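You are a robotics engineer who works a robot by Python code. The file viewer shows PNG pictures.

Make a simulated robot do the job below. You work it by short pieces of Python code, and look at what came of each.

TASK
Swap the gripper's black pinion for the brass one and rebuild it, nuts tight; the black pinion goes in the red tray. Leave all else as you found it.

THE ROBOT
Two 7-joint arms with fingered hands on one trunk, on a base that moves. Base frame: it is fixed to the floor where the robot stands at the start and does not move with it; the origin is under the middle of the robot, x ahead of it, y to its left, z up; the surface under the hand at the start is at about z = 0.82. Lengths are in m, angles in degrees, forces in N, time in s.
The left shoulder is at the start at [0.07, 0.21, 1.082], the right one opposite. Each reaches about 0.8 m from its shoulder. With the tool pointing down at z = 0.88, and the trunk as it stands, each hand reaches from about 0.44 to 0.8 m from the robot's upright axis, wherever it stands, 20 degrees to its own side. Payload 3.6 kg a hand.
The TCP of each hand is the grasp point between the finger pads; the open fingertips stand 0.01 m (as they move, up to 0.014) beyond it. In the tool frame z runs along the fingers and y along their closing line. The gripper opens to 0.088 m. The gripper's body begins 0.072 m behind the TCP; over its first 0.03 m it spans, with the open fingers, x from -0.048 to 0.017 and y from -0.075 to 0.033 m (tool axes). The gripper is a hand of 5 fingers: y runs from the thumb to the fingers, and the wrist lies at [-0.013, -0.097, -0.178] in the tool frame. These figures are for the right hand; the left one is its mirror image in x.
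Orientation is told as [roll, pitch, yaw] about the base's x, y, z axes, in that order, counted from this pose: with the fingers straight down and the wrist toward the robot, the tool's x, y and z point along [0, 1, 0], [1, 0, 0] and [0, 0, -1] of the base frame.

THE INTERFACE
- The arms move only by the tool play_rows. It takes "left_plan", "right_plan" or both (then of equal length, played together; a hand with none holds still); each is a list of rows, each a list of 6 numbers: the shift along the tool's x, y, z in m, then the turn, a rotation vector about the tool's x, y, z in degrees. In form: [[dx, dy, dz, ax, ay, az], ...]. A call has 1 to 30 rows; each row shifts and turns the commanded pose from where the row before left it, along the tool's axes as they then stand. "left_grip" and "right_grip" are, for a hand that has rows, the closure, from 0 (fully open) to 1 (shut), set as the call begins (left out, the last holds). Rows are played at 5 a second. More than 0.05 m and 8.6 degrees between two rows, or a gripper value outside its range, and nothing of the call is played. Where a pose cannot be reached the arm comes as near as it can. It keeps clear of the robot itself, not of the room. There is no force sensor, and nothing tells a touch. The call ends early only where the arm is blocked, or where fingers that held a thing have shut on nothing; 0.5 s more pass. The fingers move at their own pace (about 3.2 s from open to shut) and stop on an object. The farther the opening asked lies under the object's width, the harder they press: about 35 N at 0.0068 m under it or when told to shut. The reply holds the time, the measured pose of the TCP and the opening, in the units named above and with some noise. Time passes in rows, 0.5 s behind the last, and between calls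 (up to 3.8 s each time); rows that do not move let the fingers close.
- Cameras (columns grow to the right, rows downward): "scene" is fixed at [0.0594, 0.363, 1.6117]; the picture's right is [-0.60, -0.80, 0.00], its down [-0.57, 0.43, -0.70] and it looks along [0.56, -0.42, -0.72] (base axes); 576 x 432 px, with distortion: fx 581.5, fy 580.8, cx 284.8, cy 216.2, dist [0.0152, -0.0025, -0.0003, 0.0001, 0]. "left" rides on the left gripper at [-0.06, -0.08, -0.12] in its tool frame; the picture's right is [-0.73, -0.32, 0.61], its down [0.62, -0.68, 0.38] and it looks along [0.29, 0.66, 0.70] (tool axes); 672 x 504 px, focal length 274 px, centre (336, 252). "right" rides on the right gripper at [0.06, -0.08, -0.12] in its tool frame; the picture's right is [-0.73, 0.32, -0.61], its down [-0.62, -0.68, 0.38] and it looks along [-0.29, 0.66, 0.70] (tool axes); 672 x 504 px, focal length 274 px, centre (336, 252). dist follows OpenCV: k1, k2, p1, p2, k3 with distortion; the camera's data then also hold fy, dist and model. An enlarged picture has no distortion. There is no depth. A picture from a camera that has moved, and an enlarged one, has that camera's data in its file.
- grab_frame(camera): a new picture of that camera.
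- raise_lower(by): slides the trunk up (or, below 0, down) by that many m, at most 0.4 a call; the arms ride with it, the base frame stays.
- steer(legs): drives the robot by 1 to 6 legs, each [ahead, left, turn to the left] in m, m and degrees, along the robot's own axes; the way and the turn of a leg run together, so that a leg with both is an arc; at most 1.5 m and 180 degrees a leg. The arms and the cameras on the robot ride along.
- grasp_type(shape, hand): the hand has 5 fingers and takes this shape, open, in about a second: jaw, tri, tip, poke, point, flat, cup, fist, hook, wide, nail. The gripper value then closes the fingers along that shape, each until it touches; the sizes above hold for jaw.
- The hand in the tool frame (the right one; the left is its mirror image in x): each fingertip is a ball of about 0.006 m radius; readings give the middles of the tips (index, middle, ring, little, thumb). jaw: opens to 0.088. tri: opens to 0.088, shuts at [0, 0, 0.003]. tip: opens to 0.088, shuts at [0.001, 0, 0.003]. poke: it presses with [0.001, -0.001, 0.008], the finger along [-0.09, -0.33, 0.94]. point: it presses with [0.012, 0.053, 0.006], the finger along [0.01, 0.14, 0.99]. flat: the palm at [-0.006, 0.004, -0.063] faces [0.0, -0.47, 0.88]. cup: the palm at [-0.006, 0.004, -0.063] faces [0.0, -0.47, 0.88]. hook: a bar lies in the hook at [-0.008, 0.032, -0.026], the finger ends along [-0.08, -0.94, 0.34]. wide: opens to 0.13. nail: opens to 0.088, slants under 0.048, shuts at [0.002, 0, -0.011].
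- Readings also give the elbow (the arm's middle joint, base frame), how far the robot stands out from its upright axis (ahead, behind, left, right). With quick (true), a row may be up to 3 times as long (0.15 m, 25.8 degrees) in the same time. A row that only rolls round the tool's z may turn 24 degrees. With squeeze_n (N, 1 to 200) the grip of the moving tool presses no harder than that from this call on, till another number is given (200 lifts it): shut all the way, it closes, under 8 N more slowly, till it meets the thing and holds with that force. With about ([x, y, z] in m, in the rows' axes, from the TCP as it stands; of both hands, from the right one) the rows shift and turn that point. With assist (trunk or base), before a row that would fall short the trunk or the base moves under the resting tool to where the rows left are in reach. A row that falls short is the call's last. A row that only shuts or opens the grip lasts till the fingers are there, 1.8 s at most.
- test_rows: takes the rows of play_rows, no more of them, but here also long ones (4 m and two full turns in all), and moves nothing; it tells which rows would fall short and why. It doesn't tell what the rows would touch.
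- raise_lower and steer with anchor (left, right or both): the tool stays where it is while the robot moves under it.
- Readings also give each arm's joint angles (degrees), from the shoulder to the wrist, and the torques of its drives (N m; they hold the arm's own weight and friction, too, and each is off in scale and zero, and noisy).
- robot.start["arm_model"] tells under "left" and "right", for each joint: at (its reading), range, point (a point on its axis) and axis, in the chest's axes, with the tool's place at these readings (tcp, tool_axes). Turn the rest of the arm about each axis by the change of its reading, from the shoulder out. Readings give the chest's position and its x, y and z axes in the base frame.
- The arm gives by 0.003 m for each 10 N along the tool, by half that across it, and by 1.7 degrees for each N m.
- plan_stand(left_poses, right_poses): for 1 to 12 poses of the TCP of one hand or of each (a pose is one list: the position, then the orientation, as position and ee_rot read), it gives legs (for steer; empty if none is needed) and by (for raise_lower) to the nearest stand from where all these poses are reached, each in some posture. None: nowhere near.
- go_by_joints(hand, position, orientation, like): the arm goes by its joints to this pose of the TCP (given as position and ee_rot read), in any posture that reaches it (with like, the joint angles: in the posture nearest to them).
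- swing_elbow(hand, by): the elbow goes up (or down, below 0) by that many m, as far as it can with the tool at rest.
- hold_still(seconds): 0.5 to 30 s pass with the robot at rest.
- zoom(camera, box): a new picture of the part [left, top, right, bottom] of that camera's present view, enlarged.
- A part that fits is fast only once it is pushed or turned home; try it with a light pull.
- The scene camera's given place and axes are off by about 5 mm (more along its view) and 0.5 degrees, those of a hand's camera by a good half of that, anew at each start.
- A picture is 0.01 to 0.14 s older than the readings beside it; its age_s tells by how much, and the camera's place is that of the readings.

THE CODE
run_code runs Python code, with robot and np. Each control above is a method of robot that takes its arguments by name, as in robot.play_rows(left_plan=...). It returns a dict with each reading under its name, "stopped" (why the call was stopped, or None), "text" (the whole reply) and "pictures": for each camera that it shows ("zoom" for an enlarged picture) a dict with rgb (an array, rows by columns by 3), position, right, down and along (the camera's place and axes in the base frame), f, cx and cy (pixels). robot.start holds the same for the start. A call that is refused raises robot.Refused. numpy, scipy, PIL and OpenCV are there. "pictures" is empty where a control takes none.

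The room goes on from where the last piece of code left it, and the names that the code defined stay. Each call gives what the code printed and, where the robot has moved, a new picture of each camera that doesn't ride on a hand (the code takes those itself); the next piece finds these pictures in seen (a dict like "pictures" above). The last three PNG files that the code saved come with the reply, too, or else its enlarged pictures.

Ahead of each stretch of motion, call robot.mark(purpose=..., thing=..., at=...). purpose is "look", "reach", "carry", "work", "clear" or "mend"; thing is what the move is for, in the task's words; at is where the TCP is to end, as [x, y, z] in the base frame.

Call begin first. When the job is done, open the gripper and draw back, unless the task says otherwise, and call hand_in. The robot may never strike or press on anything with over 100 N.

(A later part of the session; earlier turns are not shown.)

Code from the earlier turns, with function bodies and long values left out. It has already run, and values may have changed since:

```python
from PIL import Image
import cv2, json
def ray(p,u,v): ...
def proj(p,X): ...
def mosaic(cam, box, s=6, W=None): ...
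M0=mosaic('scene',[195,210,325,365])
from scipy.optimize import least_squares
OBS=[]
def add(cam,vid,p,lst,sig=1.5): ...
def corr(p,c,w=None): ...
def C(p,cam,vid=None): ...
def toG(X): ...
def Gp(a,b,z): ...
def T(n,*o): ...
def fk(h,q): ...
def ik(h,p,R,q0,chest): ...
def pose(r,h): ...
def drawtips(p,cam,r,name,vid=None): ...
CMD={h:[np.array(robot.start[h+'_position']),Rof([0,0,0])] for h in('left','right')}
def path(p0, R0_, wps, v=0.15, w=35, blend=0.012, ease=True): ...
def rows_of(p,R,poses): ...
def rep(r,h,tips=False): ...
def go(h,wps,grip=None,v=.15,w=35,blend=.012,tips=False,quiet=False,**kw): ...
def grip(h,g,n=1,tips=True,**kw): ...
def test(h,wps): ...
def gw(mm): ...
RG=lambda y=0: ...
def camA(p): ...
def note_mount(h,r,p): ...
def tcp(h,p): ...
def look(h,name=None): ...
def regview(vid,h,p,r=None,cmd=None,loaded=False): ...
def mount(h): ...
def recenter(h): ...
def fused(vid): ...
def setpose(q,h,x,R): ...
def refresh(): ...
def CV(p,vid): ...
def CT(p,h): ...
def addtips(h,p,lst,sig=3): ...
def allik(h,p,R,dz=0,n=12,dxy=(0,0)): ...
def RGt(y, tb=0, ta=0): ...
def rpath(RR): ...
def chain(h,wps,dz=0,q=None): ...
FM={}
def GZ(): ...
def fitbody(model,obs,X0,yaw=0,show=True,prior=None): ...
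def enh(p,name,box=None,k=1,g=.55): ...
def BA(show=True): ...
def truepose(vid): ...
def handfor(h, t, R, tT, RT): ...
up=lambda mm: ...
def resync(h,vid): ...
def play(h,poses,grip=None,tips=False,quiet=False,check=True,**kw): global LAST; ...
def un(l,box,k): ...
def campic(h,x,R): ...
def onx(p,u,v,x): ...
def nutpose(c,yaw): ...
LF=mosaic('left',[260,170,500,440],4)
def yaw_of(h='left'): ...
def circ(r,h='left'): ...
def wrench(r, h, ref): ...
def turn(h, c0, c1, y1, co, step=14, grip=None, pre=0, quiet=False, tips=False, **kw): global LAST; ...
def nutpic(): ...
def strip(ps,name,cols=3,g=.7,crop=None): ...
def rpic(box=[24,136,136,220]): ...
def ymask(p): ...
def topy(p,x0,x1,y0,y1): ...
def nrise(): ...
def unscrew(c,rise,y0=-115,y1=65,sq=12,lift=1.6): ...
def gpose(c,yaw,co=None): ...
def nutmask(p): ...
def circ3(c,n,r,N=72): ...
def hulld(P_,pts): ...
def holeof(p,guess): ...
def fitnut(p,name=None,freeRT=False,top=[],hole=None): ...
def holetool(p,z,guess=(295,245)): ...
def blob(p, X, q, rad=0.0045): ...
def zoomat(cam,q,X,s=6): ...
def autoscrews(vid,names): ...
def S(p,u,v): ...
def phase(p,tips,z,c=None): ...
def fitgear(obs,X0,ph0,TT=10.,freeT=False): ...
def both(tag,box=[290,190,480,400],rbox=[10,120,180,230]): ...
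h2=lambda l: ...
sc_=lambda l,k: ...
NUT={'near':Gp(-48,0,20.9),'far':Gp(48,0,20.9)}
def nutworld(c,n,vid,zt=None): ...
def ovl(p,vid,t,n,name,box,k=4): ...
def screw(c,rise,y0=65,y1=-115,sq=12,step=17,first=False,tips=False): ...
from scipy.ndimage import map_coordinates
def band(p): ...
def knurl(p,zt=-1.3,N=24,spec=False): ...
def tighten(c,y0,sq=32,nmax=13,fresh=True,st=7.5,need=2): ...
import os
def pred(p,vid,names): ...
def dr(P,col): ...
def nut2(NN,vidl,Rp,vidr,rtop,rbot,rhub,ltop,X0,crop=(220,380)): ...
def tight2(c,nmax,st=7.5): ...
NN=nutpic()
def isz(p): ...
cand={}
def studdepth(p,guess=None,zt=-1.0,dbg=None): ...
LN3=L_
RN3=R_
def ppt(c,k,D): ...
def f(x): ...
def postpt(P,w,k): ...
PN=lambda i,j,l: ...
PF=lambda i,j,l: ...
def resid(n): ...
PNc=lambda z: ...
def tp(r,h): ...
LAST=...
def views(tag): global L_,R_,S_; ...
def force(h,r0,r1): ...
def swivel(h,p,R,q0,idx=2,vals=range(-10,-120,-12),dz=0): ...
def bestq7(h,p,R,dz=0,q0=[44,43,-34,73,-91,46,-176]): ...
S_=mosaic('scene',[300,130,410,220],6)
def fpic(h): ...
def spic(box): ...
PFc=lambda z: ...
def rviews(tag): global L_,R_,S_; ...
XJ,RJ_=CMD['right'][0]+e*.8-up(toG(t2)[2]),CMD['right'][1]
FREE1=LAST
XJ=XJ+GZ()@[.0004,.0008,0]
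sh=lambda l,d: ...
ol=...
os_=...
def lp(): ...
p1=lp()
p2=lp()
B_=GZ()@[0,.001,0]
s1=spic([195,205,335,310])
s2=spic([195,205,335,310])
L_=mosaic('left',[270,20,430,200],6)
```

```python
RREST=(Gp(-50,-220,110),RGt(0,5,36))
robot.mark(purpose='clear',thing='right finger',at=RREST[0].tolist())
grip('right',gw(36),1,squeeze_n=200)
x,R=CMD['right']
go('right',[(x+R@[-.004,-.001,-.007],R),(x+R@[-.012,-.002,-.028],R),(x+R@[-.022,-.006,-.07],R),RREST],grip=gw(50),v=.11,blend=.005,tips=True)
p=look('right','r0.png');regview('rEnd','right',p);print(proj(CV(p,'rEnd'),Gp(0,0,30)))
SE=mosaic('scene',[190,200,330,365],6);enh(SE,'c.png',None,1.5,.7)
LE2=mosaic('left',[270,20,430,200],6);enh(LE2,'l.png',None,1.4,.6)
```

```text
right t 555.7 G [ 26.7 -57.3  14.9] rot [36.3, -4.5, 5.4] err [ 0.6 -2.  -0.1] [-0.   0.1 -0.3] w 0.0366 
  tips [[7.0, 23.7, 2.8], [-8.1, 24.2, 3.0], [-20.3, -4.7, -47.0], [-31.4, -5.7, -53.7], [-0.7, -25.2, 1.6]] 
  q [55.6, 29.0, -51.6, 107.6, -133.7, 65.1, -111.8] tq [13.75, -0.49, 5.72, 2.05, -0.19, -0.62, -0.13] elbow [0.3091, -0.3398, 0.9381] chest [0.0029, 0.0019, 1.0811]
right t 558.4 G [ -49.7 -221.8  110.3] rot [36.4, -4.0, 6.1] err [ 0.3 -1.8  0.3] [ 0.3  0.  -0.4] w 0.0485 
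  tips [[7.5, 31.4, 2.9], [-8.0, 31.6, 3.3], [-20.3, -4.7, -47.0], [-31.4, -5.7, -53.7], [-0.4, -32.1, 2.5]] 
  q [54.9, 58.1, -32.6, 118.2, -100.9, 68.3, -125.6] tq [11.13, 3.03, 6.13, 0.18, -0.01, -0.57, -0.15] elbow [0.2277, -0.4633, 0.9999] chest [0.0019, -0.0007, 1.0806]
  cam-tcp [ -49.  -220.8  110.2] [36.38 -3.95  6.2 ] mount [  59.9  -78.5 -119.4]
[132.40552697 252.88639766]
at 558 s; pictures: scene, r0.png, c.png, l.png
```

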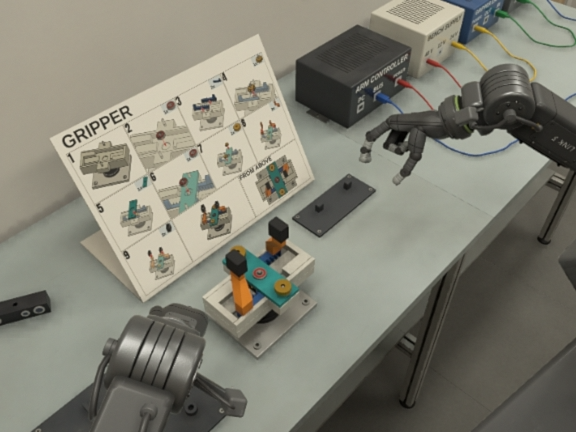

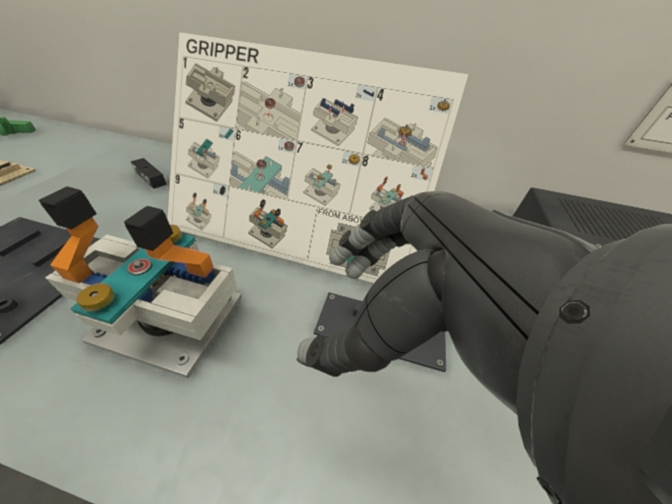

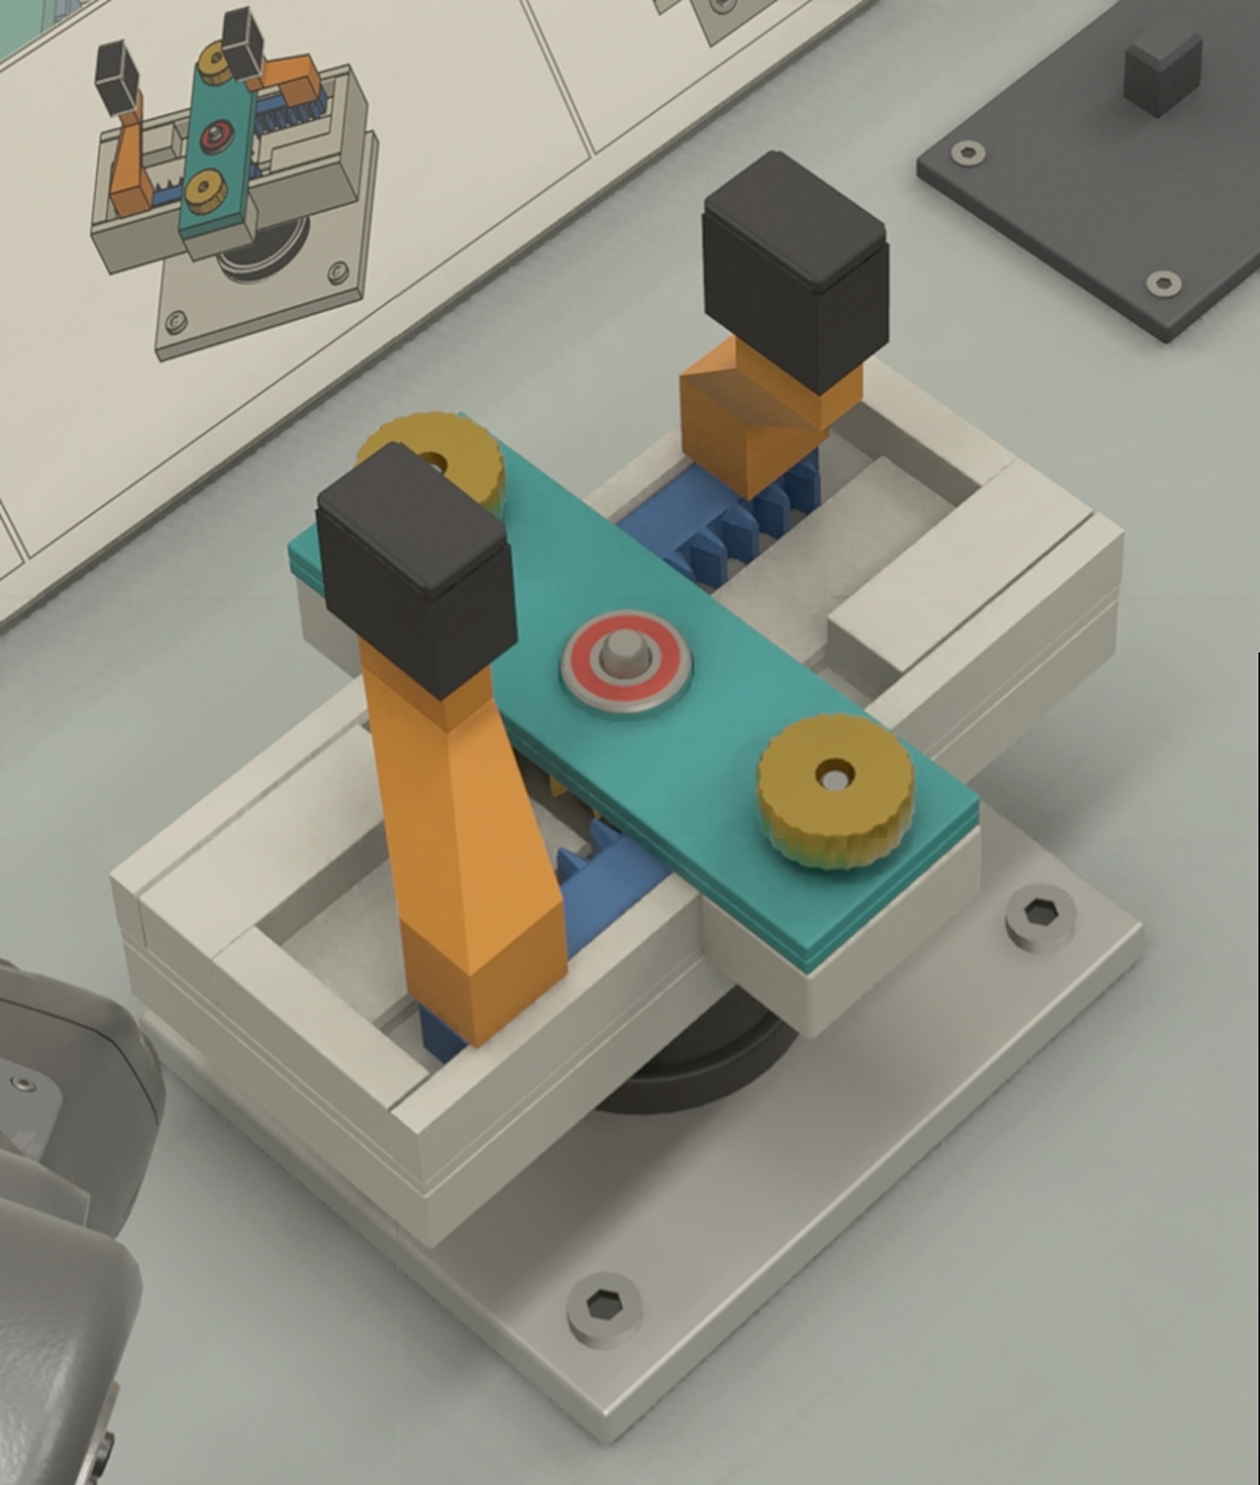

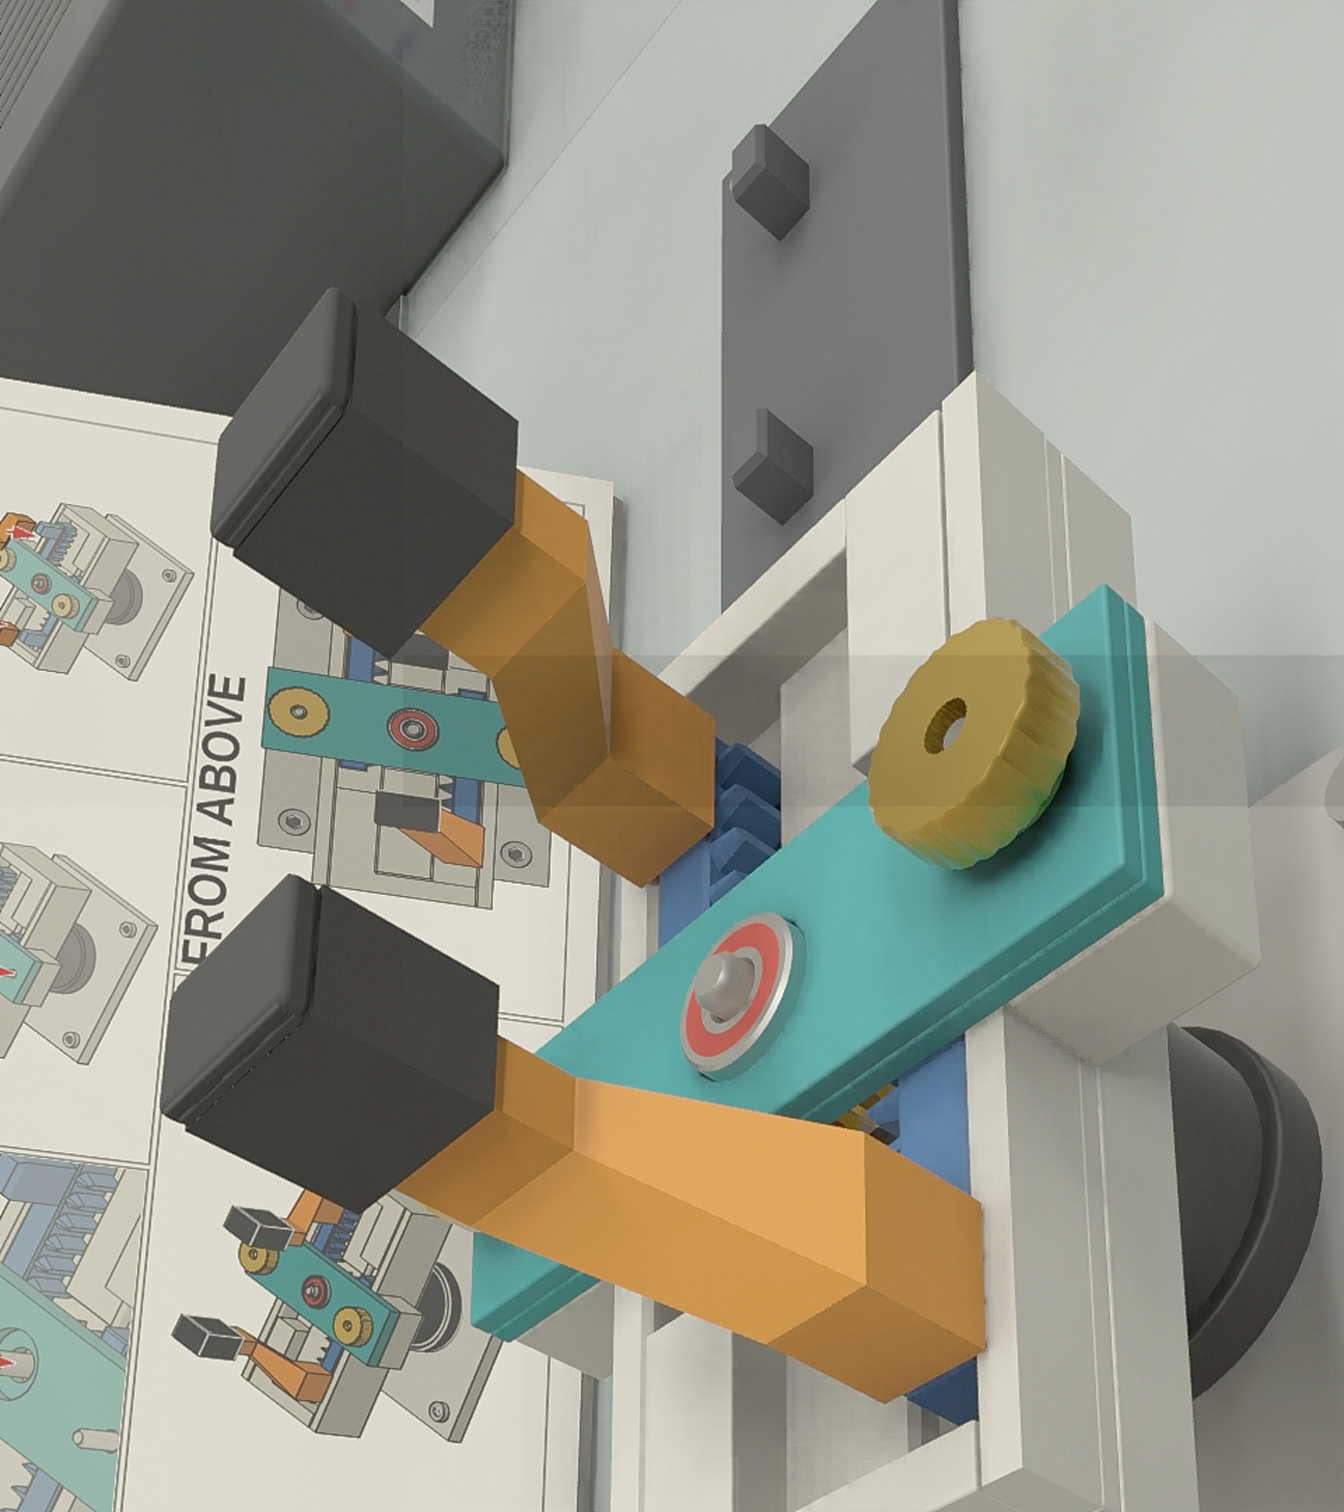

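```python
sc0=np.array(SE['position'])
old={k:v for k,v in list(globals().items()) if isinstance(v,dict) and 'rgb' in v and 'position' in v and np.linalg.norm(np.array(v['position'])-sc0)<.01}
for k,v in old.items(): print(k,v['rgb'].shape,round(v['f']),round(v['cx']),round(v['cy']))
def warp(a,b):
    k=b['f']/a['f'];M=np.array([[k,0,b['cx']-k*a['cx']],[0,k,b['cy']-k*a['cy']]]);return cv2.warpAffine(a['rgb'],M,b['rgb'].shape[1::-1],flags=cv2.INTER_CUBIC)
s0=robot.start['pictures']['scene']['rgb'];s1=robot.grab_frame(camera='scene')['pictures']['scene']['rgb']
Image.fromarray(cv2.resize(np.hstack([s0,s1]),None,fx=1.6,fy=1.6,interpolation=cv2.INTER_CUBIC)).save('a.png')
g=lambda i:(255*(i/255.)**.7).astype('uint8')
Image.fromarray(np.hstack([cv2.resize(g(warp(old[k],SE)),None,fx=.5,fy=.5) for k in old if k in('M0','M1','M2','SA','Z')])).save('b.png')
```

```text
z1 (435, 576, 3) 3162 314 414
zs (435, 576, 3) 2632 386 5
M0 (930, 780, 3) 3490 538 38
M1 (612, 900, 3) 3499 1169 -683
M2 (480, 600, 3) 3490 -1 309
m0 (930, 780, 3) 3490 538 38
m1 (612, 900, 3) 3499 1169 -683
m2 (480, 600, 3) 3490 -1 309
sc (432, 576, 3) 582 285 216
SA (600, 660, 3) 3487 269 128
sa (435, 576, 3) 3493 -122 489
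SH2 (660, 660, 3) 3490 -1 519
S3 (930, 780, 3) 3490 538 38
s3 (930, 780, 3) 3490 538 38
SH3 (570, 576, 3) 3490 59 459
S4 (492, 576, 3) 3490 299 -142
S5 (492, 576, 3) 3490 299 -142
S6 (660, 720, 3) 3490 509 -52
S7 (660, 720, 3) 3490 509 -52
s7 (660, 720, 3) 3490 509 -52
S8 (660, 720, 3) 3490 509 -52
s8 (660, 720, 3) 3490 509 -52
p_ (660, 720, 3) 3490 509 -52
S9 (432, 576, 3) 3490 418 -172
S10 (660, 720, 3) 3490 509 -52
S11 (522, 636, 3) 3490 449 -82
S12 (660, 720, 3) 3490 509 -52
SP1 (600, 660, 3) 3490 -1 459
S_ (660, 660, 3) 3490 359 279
sb (435, 576, 3) 3493 -122 489
s1 (435, 576, 3) 2394 369 47
s2 (435, 576, 3) 2394 369 47
SE (990, 840, 3) 3490 569 98
at 558 s; pictures: a.png, b.png
```

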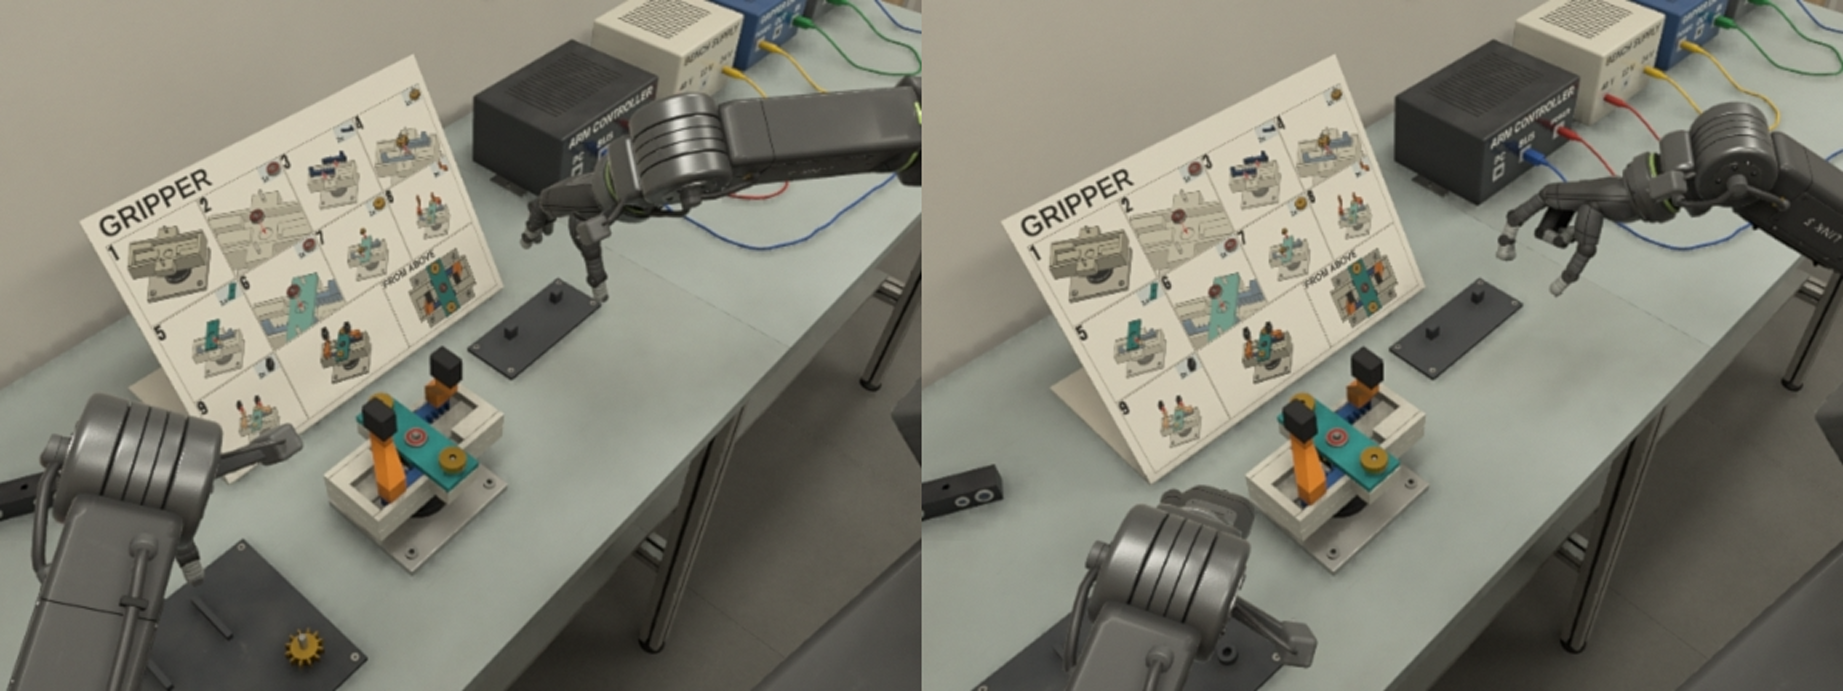

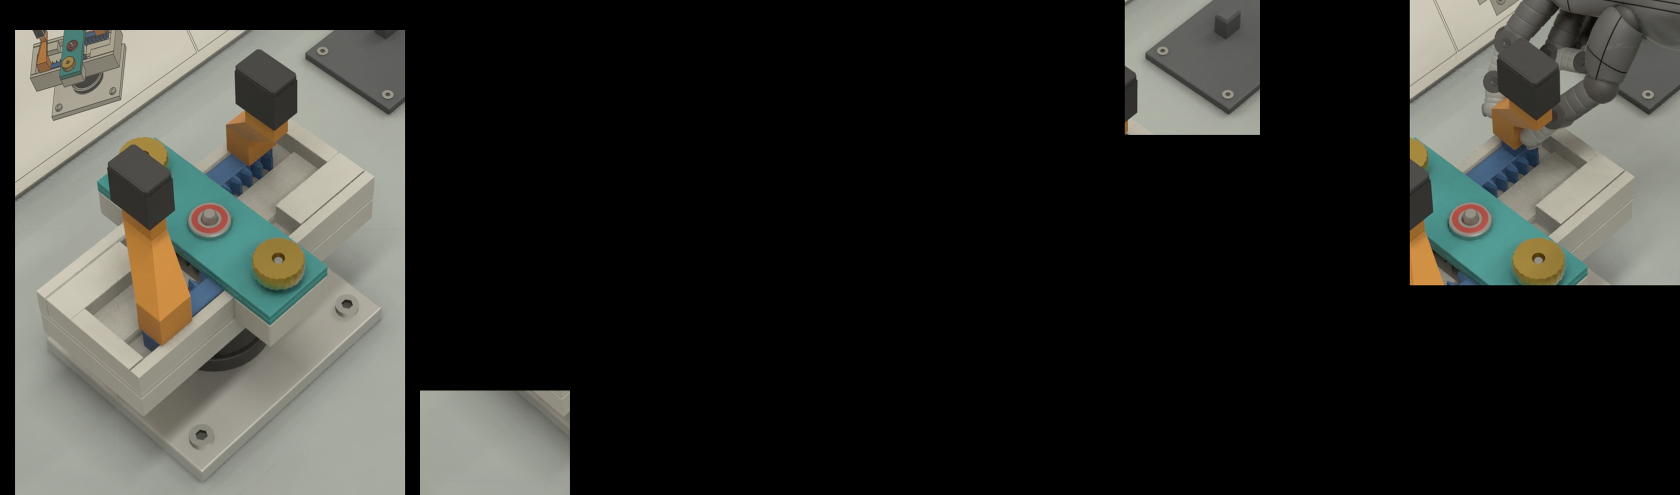

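```python
A_=g(warp(M0,SE))[80:730,170:680];B2=g(SE['rgb'])[80:730,170:680]
ga,gb=[cv2.cvtColor(i,cv2.COLOR_RGB2GRAY).astype('float32') for i in(A_,B2)];gb*=np.median(ga)/np.median(gb)
ov=np.clip(np.dstack([ga,gb,gb]),0,255).astype('uint8')
Image.fromarray(cv2.resize(ov,None,fx=2.5,fy=2.5,interpolation=cv2.INTER_CUBIC)).save('a.png')
Image.fromarray(cv2.resize(np.hstack([A_[290:430,180:320],B2[290:430,180:320]]),None,fx=5,fy=5,interpolation=cv2.INTER_CUBIC)).save('b.png')
RE_=mosaic('right',[30,175,250,345],6);enh(RE_,'r.png',None,1,.65)
```

```text
at 558 s; pictures: a.png, b.png, r.png
```

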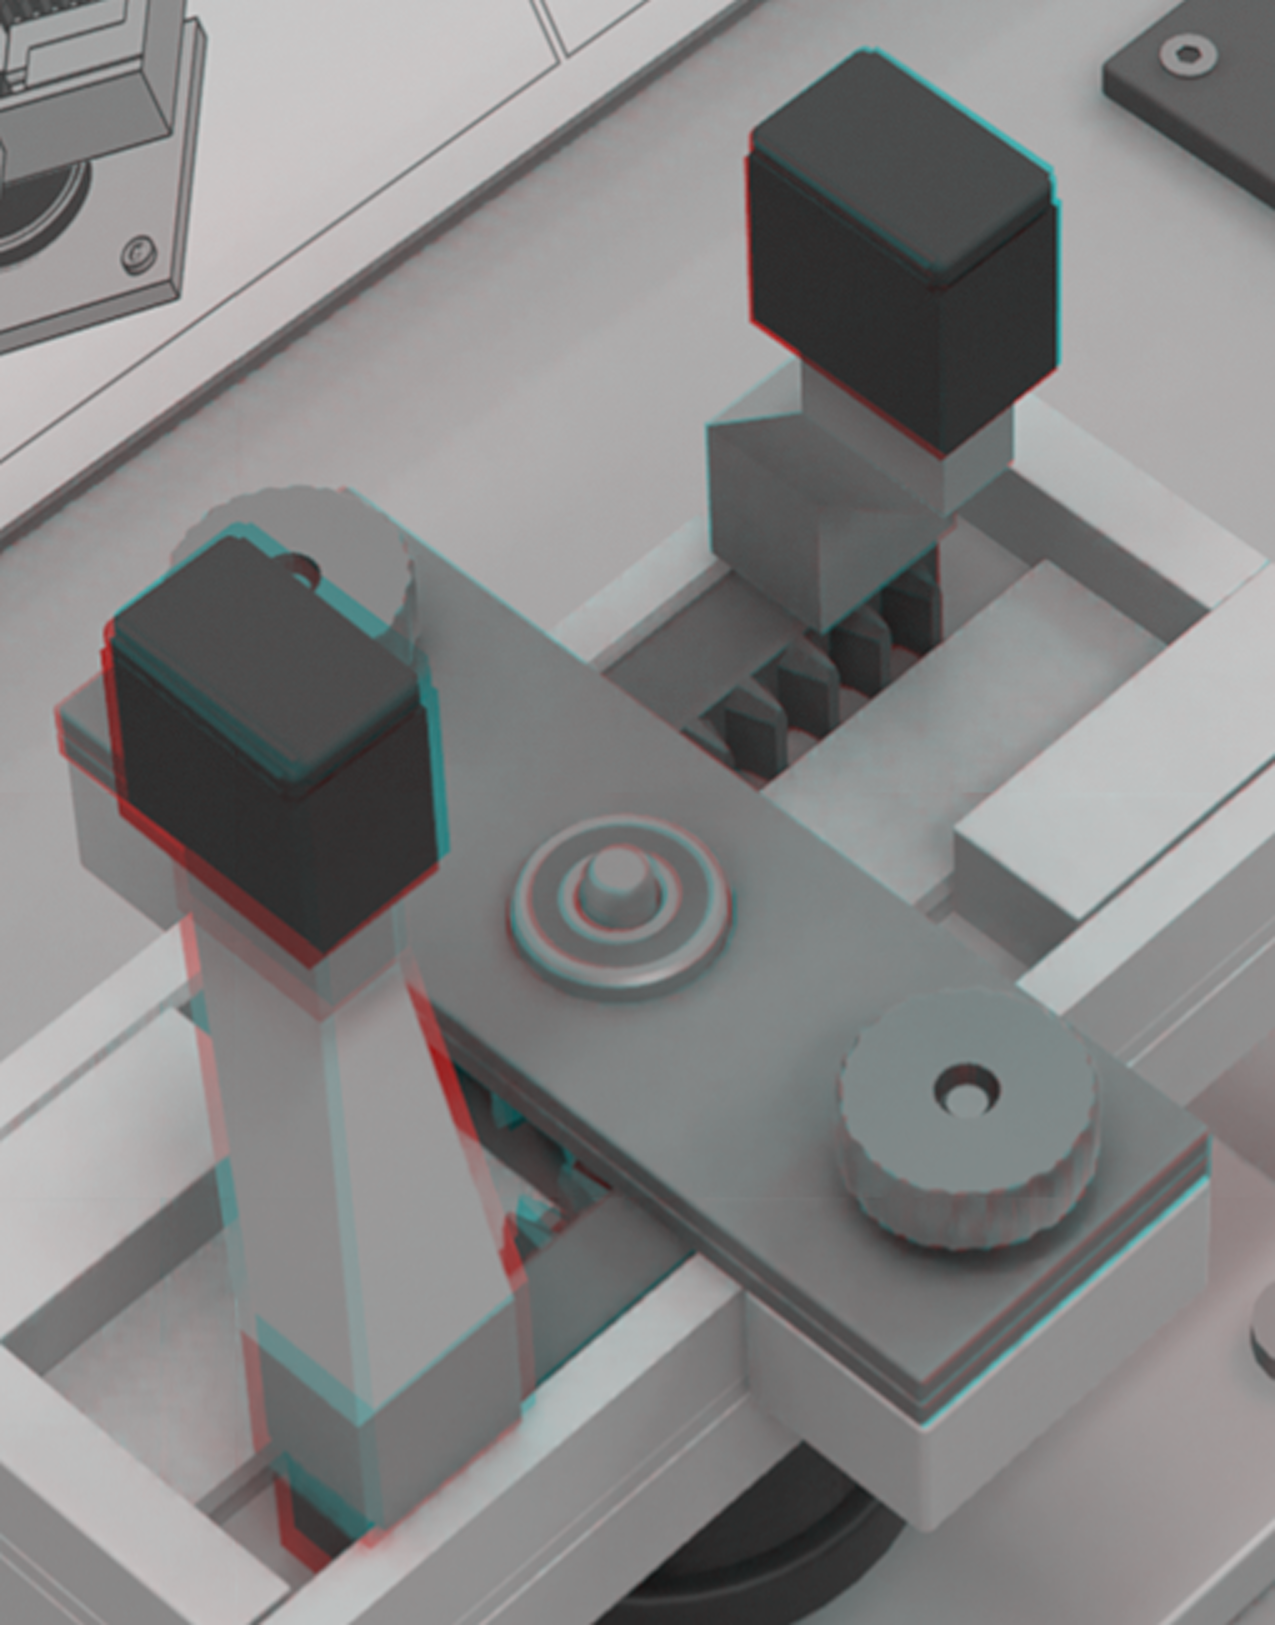

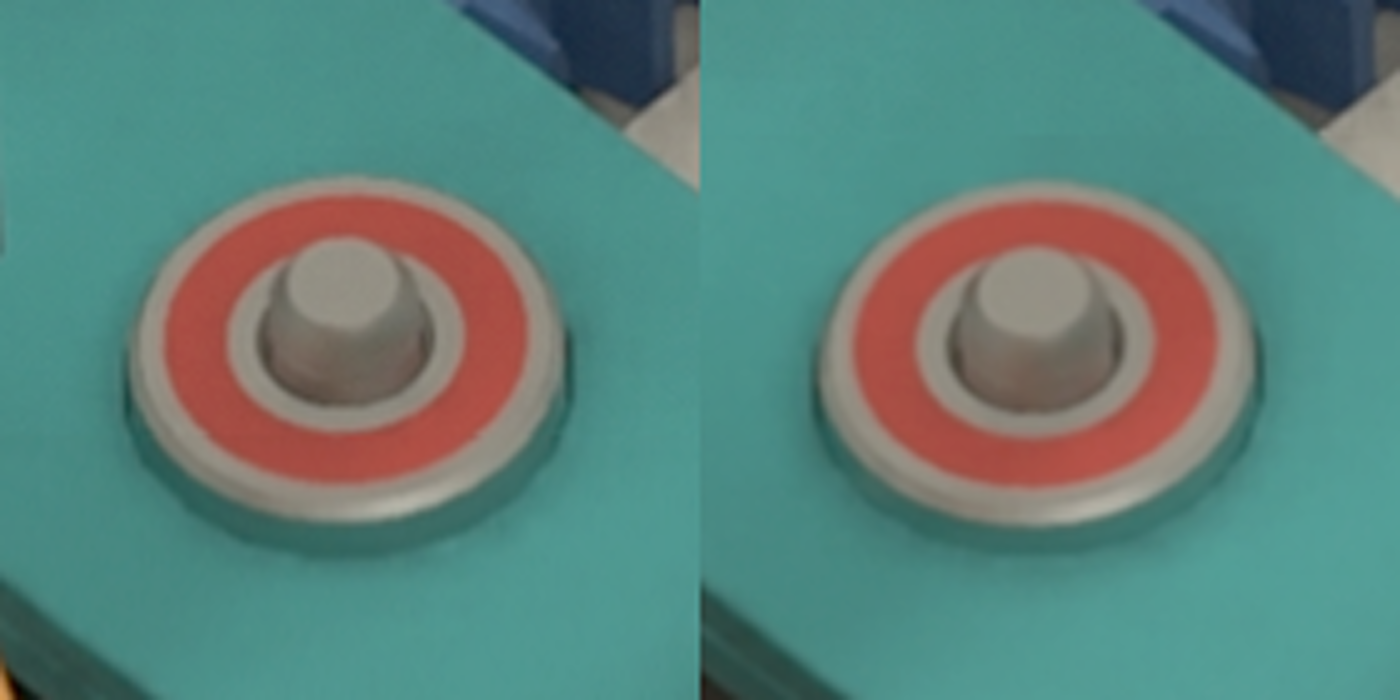

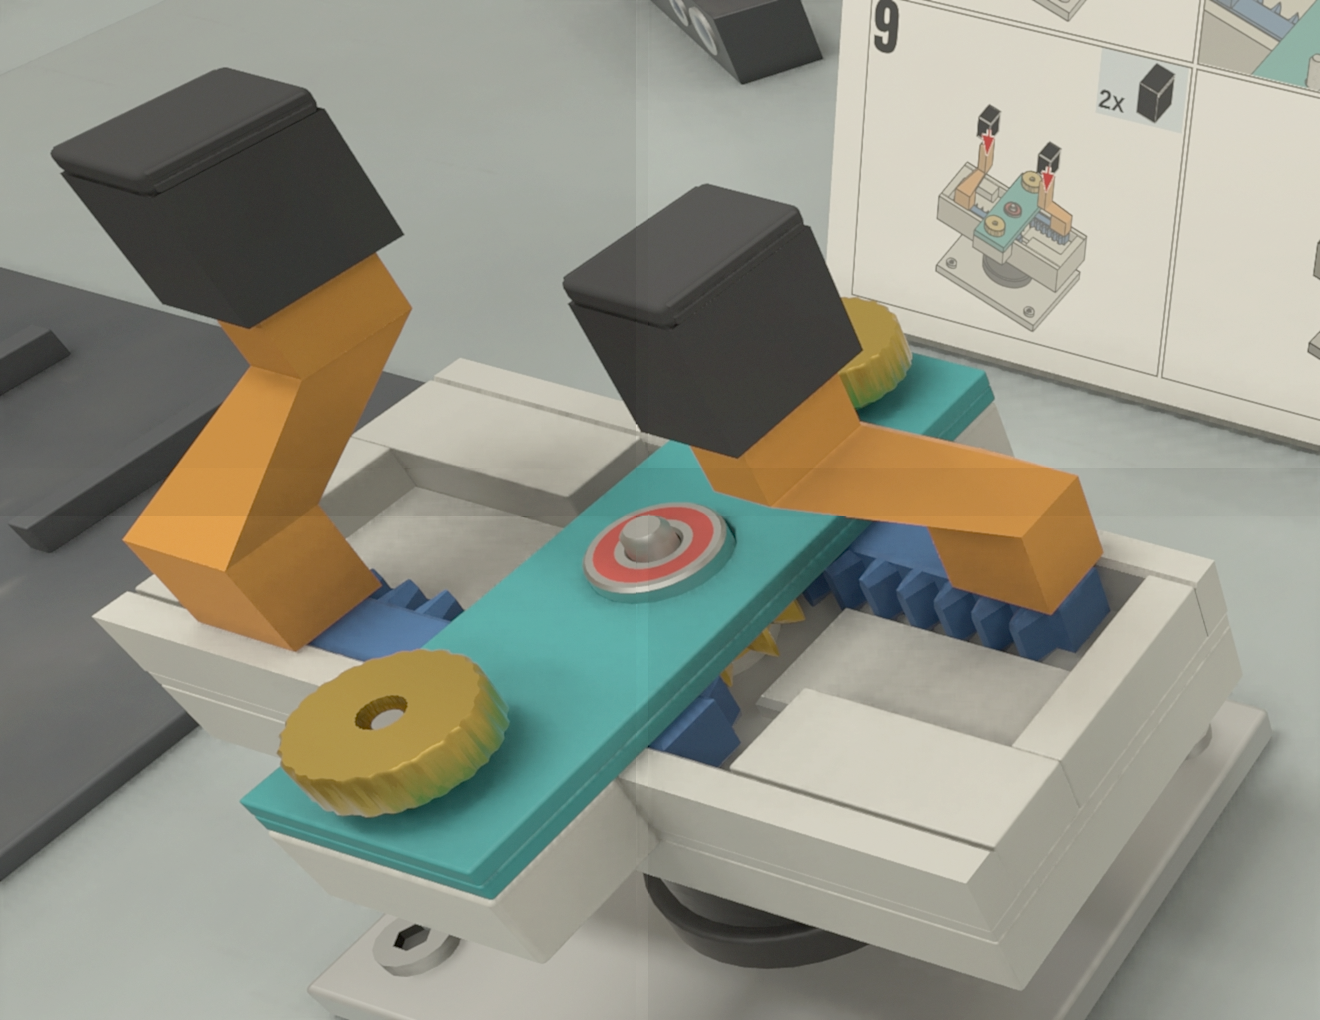

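```python
add('right','rEnd',RE_,[(('body',1,1),460,358),(('body',-1,1),93,616),(('body',-1,-1),969,882),(('body',1,-1),1213,561),('sh2',642,527)]);BA(False);resid(5)
fitbody(FM,[(CV(RE_,'rEnd'),[('sbfo',196,621),('sbfi',298,652),('sbni',381,585),('stfo',124,540),('stfi',228,569),('nbfo',252,368),('nbfi',301,379),('nbni',412,309),('pbfo',162,302),('pbfi',247,327),('pbni',404,234)]),
 (CV(LE2,'lG2'),sc_([('sbno',886,1403),('sbfo',985,1349),('sbfi',982,1208),('stno',769,1342),('stfo',866,1283),('stfi',864,1133),('nbfo',575,1150),('pbno',355,1215),('pbfo',495,1107),('pbfi',499,985)],1.4))],Gp(-24,56,0),yaw=180)
fitbody(FM,[(CV(RE_,'rEnd'),[('sbni',952,585),('sbno',1052,614),('sbfo',1103,551),('stno',1022,537),('stfo',1078,477),('nbno',773,507),('nbfo',859,423),('pbni',640,430),('pbno',737,459),('pbfo',862,348)]),
 (CV(LE2,'lG2'),sc_([('sbfi',642,888),('sbni',714,823),('sbno',715,719),('stfi',539,822),('stni',608,754),('nbni',585,577),('pbfi',389,657),('pbni',513,520),('pbno',518,420)],1.4))],Gp(24,-56,0),yaw=0)
fs=sorted([f for f in os.listdir('pics') if f.endswith('zoom.png')],key=lambda f:int(f.split('_')[0]))
for f in fs:
    n=int(f.split('_')[0])
    if 1040<n<1115:
        im=np.array(Image.open('pics/'+f).convert('RGB'))
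        if im.shape[:2]==(504,672):
            try:
                r=studdepth({**NN,'rgb':im})
                if abs(r[2]-3.32)<.08 and abs(r[4]-2.03)<.06: print(f,r)
            except Exception as e: pass
```

```text
[[-2, 0], [0, 0], [-2, 0], [1, -1], [5, 0]]
pose [-24.   57.7   0.6] rot [ 0.2 -0.1 -0.3] res [3, -3, -1, -4, -1, -2, 0, -3, -1, -1, 0, -4, 3, 0, 1, -3, 0, 0, 4, -1, -2, -2, 2, 0, 2, 0, 1, -4, 1, 1, 2, 1, 2, 0, 2, -1, 5, -1, 1, 0, 2, -1]
pose [ 23.8 -54.6   0.5] rot [ 0.   0.1 -0.7] res [1, -2, -1, -3, 0, 0, 0, -2, -1, -2, -3, -2, 1, 0, 1, -1, 1, -3, 0, 1, 1, -2, 0, 2, 0, -2, 1, -1, 2, 1, 2, 3, 2, -1, 1, 0, 1, -2]
1043_zoom.png [-0.359 -1.369  3.335  1.772  2.027]
1046_zoom.png [-0.422 -1.284  3.316  1.767  2.035]
1050_zoom.png [-0.583 -1.118  3.316  1.936  2.032]
1052_zoom.png [0.63  0.35  3.317 1.797 2.03 ]
1055_zoom.png [-1.061 -1.525  3.309  1.792  2.027]
1058_zoom.png [-2.101 -1.884  3.314  1.784  2.03 ]
1060_zoom.png [-2.1   -1.883  3.316  1.784  2.03 ]
1063_zoom.png [-3.211 -2.077  3.333  1.762  2.028]
1066_zoom.png [-2.817 -1.169  3.333  1.745  2.029]
1069_zoom.png [-3.182 -1.042  3.33   1.75   2.033]
1072_zoom.png [-0.73  -1.772  3.329  1.732  2.033]
1075_zoom.png [-0.993 -2.161  3.331  1.766  2.035]
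1084_zoom.png [-2.101 -1.395  3.345  1.916  2.038]
at 558 s; pictures: none, as the robot has not moved
```

```python
for nm in ['SP[12]','SP[13]','SP[14]','SP[15]','FP[0]','FP[1]','FP[2]','NP[0]','NP[1]','NP[2]','p[0]','p[1]']:
    try: print(nm,studdepth(cand[nm]))
    except Exception as e: print(nm,'-')
for f in fs:
    n=int(f.split('_')[0])
    if 1160<n<1215:
        im=np.array(Image.open('pics/'+f).convert('RGB'))
        if im.shape[:2]==(504,672):
            try:
                r=studdepth({**NN,'rgb':im})
                if abs(r[2]-3.32)<.2 and abs(r[4]-2.03)<.15: print(f,r)
            except Exception as e: pass
ims=[]
for nm,p,q in[('LF',LF,CV(LF,'lF')),('M0',M0,C(M0,'scene')),('SE',SE,C(SE,'scene')),('RE',RE_,CV(RE_,'rEnd')),('LE',LE2,CV(LE2,'lG2')),('N3',LN3,CV(LN3,'lN3'))]:
    u,v=proj(q,NUT['near']).round().astype(int);im=cv2.resize(g(p['rgb'][v-50:v+50,u-50:u+50]),None,fx=5,fy=5,interpolation=cv2.INTER_CUBIC);cv2.putText(im,nm,(5,25),0,1,(255,0,0),2);ims.append(im)
Image.fromarray(np.vstack([np.hstack(ims[:3]),np.hstack(ims[3:])])).save('a.png')
```

```text
SP[12] [ 1.645 -1.342  3.331  2.976  2.009]
SP[13] [ 0.258 -0.908  3.306  2.522  2.034]
SP[14] [ 1.009 -1.675  3.323  2.491  2.023]
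SP[15] [ 0.297 -0.435  3.32   1.992  2.048]
FP[0] [ 0.844 -0.103  3.338  1.979  2.063]
FP[1] [ 0.904 -1.188  3.348  2.48   2.04 ]
FP[2] [ 1.06  -0.063  3.31   2.472  2.044]
NP[0] [ 0.017 -2.476  3.287  2.404  2.025]
NP[1] [-1.638 -2.016  3.296  2.813  1.982]
NP[2] [ 0.522 -2.143  3.291  3.816  2.116]
p[0] [ 1.081 -1.448  3.339  2.468  2.022]
p[1] [-0.188 -0.395  3.316  2.006  2.053]
1163_zoom.png [-0.188 -0.395  3.316  2.006  2.053]
1167_zoom.png [ 0.317 -1.842  3.331  1.975  2.036]
1169_zoom.png [ 0.839 -1.493  3.348  2.003  2.038]
1172_zoom.png [-1.931 -2.639  3.333  1.943  2.036]
1175_zoom.png [-0.142 -1.674  3.337  1.887  2.043]
1178_zoom.png [-1.109 -1.148  3.337  1.869  2.038]
1181_zoom.png [-2.41  -1.644  3.33   1.86   2.03 ]
1184_zoom.png [-1.763 -0.897  3.337  1.844  2.031]
1187_zoom.png [-0.939 -0.639  3.335  1.827  2.029]
1190_zoom.png [-1.448 -0.77   3.322  1.802  2.023]
1193_zoom.png [-3.453 -6.573  3.309  1.767  2.008]
1211_zoom.png [-5.733 -9.712  3.246  1.689  1.96 ]
at 558 s; pictures: a.png
```

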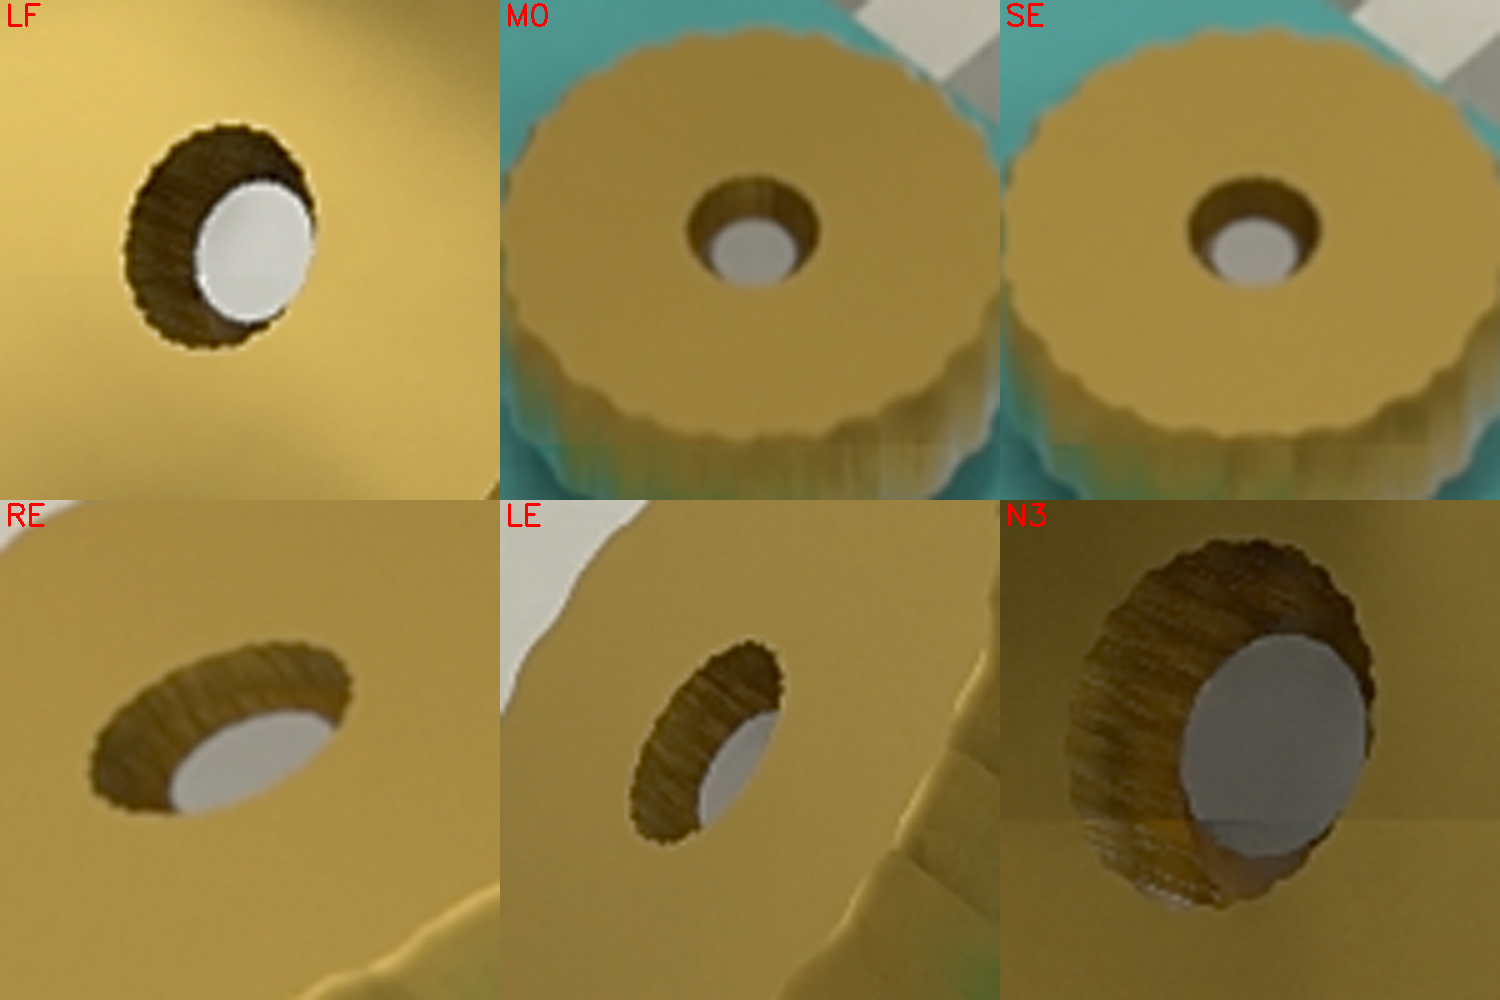

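```python
def depth2(p,q,X):
    rgb=p['rgb'].astype('float32');gR=cv2.GaussianBlur(rgb[...,0]-rgb[...,2],(0,0),.7);gB=cv2.GaussianBlur(rgb[...,2],(0,0),.7)
    v=X-q['position'];a0=np.arctan2(v[1],v[0]);x=np.array([0,0,3.32,1.9,2.03])
    def bp(u,z): o,d=ray(q,*u);return ((o+d*(X[2]-z/1e3-o[2])/d[2])-X)[:2]*1000
    for w in(1.3,.8,.5,.4):
        E=[]
        for gi,r,z,sg,half in((gR,x[2],0,1,115),(gB,x[4],x[3],-1,70)):
            P=[]
            for t in a0+np.radians(np.linspace(-half,half,50)):
                rs=r+np.linspace(-w,w,81);U=proj(q,X+np.c_[x[0]+rs*np.cos(t),x[1]+rs*np.sin(t),-z+0*rs]/1e3)
                P.append(U[(sg*np.gradient(map_coordinates(gi,U.T[::-1],order=3,prefilter=False))).argmax()])
            E.append(P)
        x=least_squares(lambda x:np.r_[[np.linalg.norm(bp(u,0)-x[:2])-x[2] for u in E[0]],[np.linalg.norm(bp(u,x[3])-x[:2])-x[4] for u in E[1]],(x[4]/x[2]-2.035/3.325)*100]*15,x,loss='cauchy').x
    return x.round(2),round(x[3]*3.325/x[2],3)
for nm,p,q in[('start: left cam',LF,CV(LF,'lF')),('start: scene',M0,C(M0,'scene')),('now: scene',SE,C(SE,'scene')),('now: right',RE_,CV(RE_,'rEnd')),('now: left',LE2,CV(LE2,'lG2')),('after slip',LN3,CV(LN3,'lN3'))]:
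    print(nm,depth2(p,q,Gp(-48,0,21.9)))
```

```text
start: left cam (array([ 0.26, -0.13,  3.26,  1.84,  2.  ]), np.float64(1.878))
start: scene (array([ 0.55, -0.08,  3.19,  1.93,  2.02]), np.float64(2.013))
now: scene (array([ 0.47, -0.03,  3.23,  1.85,  2.04]), np.float64(1.904))
now: right (array([0.08, 0.32, 3.26, 1.83, 2.  ]), np.float64(1.863))
now: left (array([1.05, 0.14, 3.27, 1.89, 2.  ]), np.float64(1.922))
after slip (array([-0.02,  0.01,  3.32,  1.77,  2.03]), np.float64(1.772))
at 558 s; pictures: none, as the robot has not moved
```

```python
ld=lambda n:{**NN,'rgb':np.array(Image.open(f'pics/{n}_zoom.png').convert('RGB'))}
for n,y in((1043,-110),(1046,-117.5),(1050,-40),(1052,-40),(1055,-47.5),(1058,-55),(1072,-85),(1084,-107.5)):
    k=knurl(ld(n));print(n,k,'world phase',round((k[0]-y)%15,1))
a1=g(RN3['rgb'][520:660,240:460]);RF2=[o for o in OBS if o[1]=='rF2']
ims=[g(ld(n)['rgb'][70:400,170:500]) for n in(1046,1050,1052,1084)]
Image.fromarray(cv2.resize(np.hstack(ims),None,fx=1.4,fy=1.4,interpolation=cv2.INTER_CUBIC)).save('a.png')
```

```text
1043 (6.6, 0.1) world phase 11.6
1046 (4.1, 0.11) world phase 1.6
1050 (5.0, 0.17) world phase 0.0
1052 (5.4, 0.16) world phase 0.4
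1055 (-3.4, 0.09) world phase 14.1
1058 (5.5, 0.14) world phase 0.5
1072 (0.9, 0.11) world phase 10.9
1084 (-6.8, 0.16) world phase 10.7
at 558 s; pictures: a.png
```

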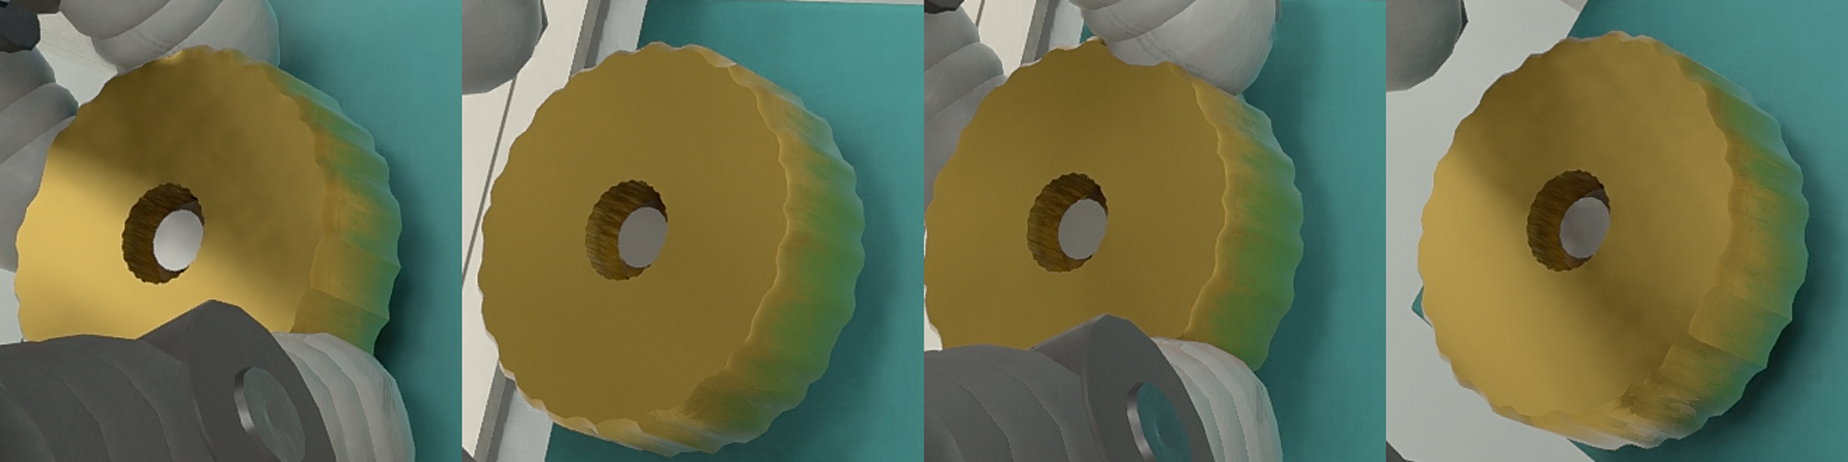

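Request:
hand_in()

```text
Handed in.
```

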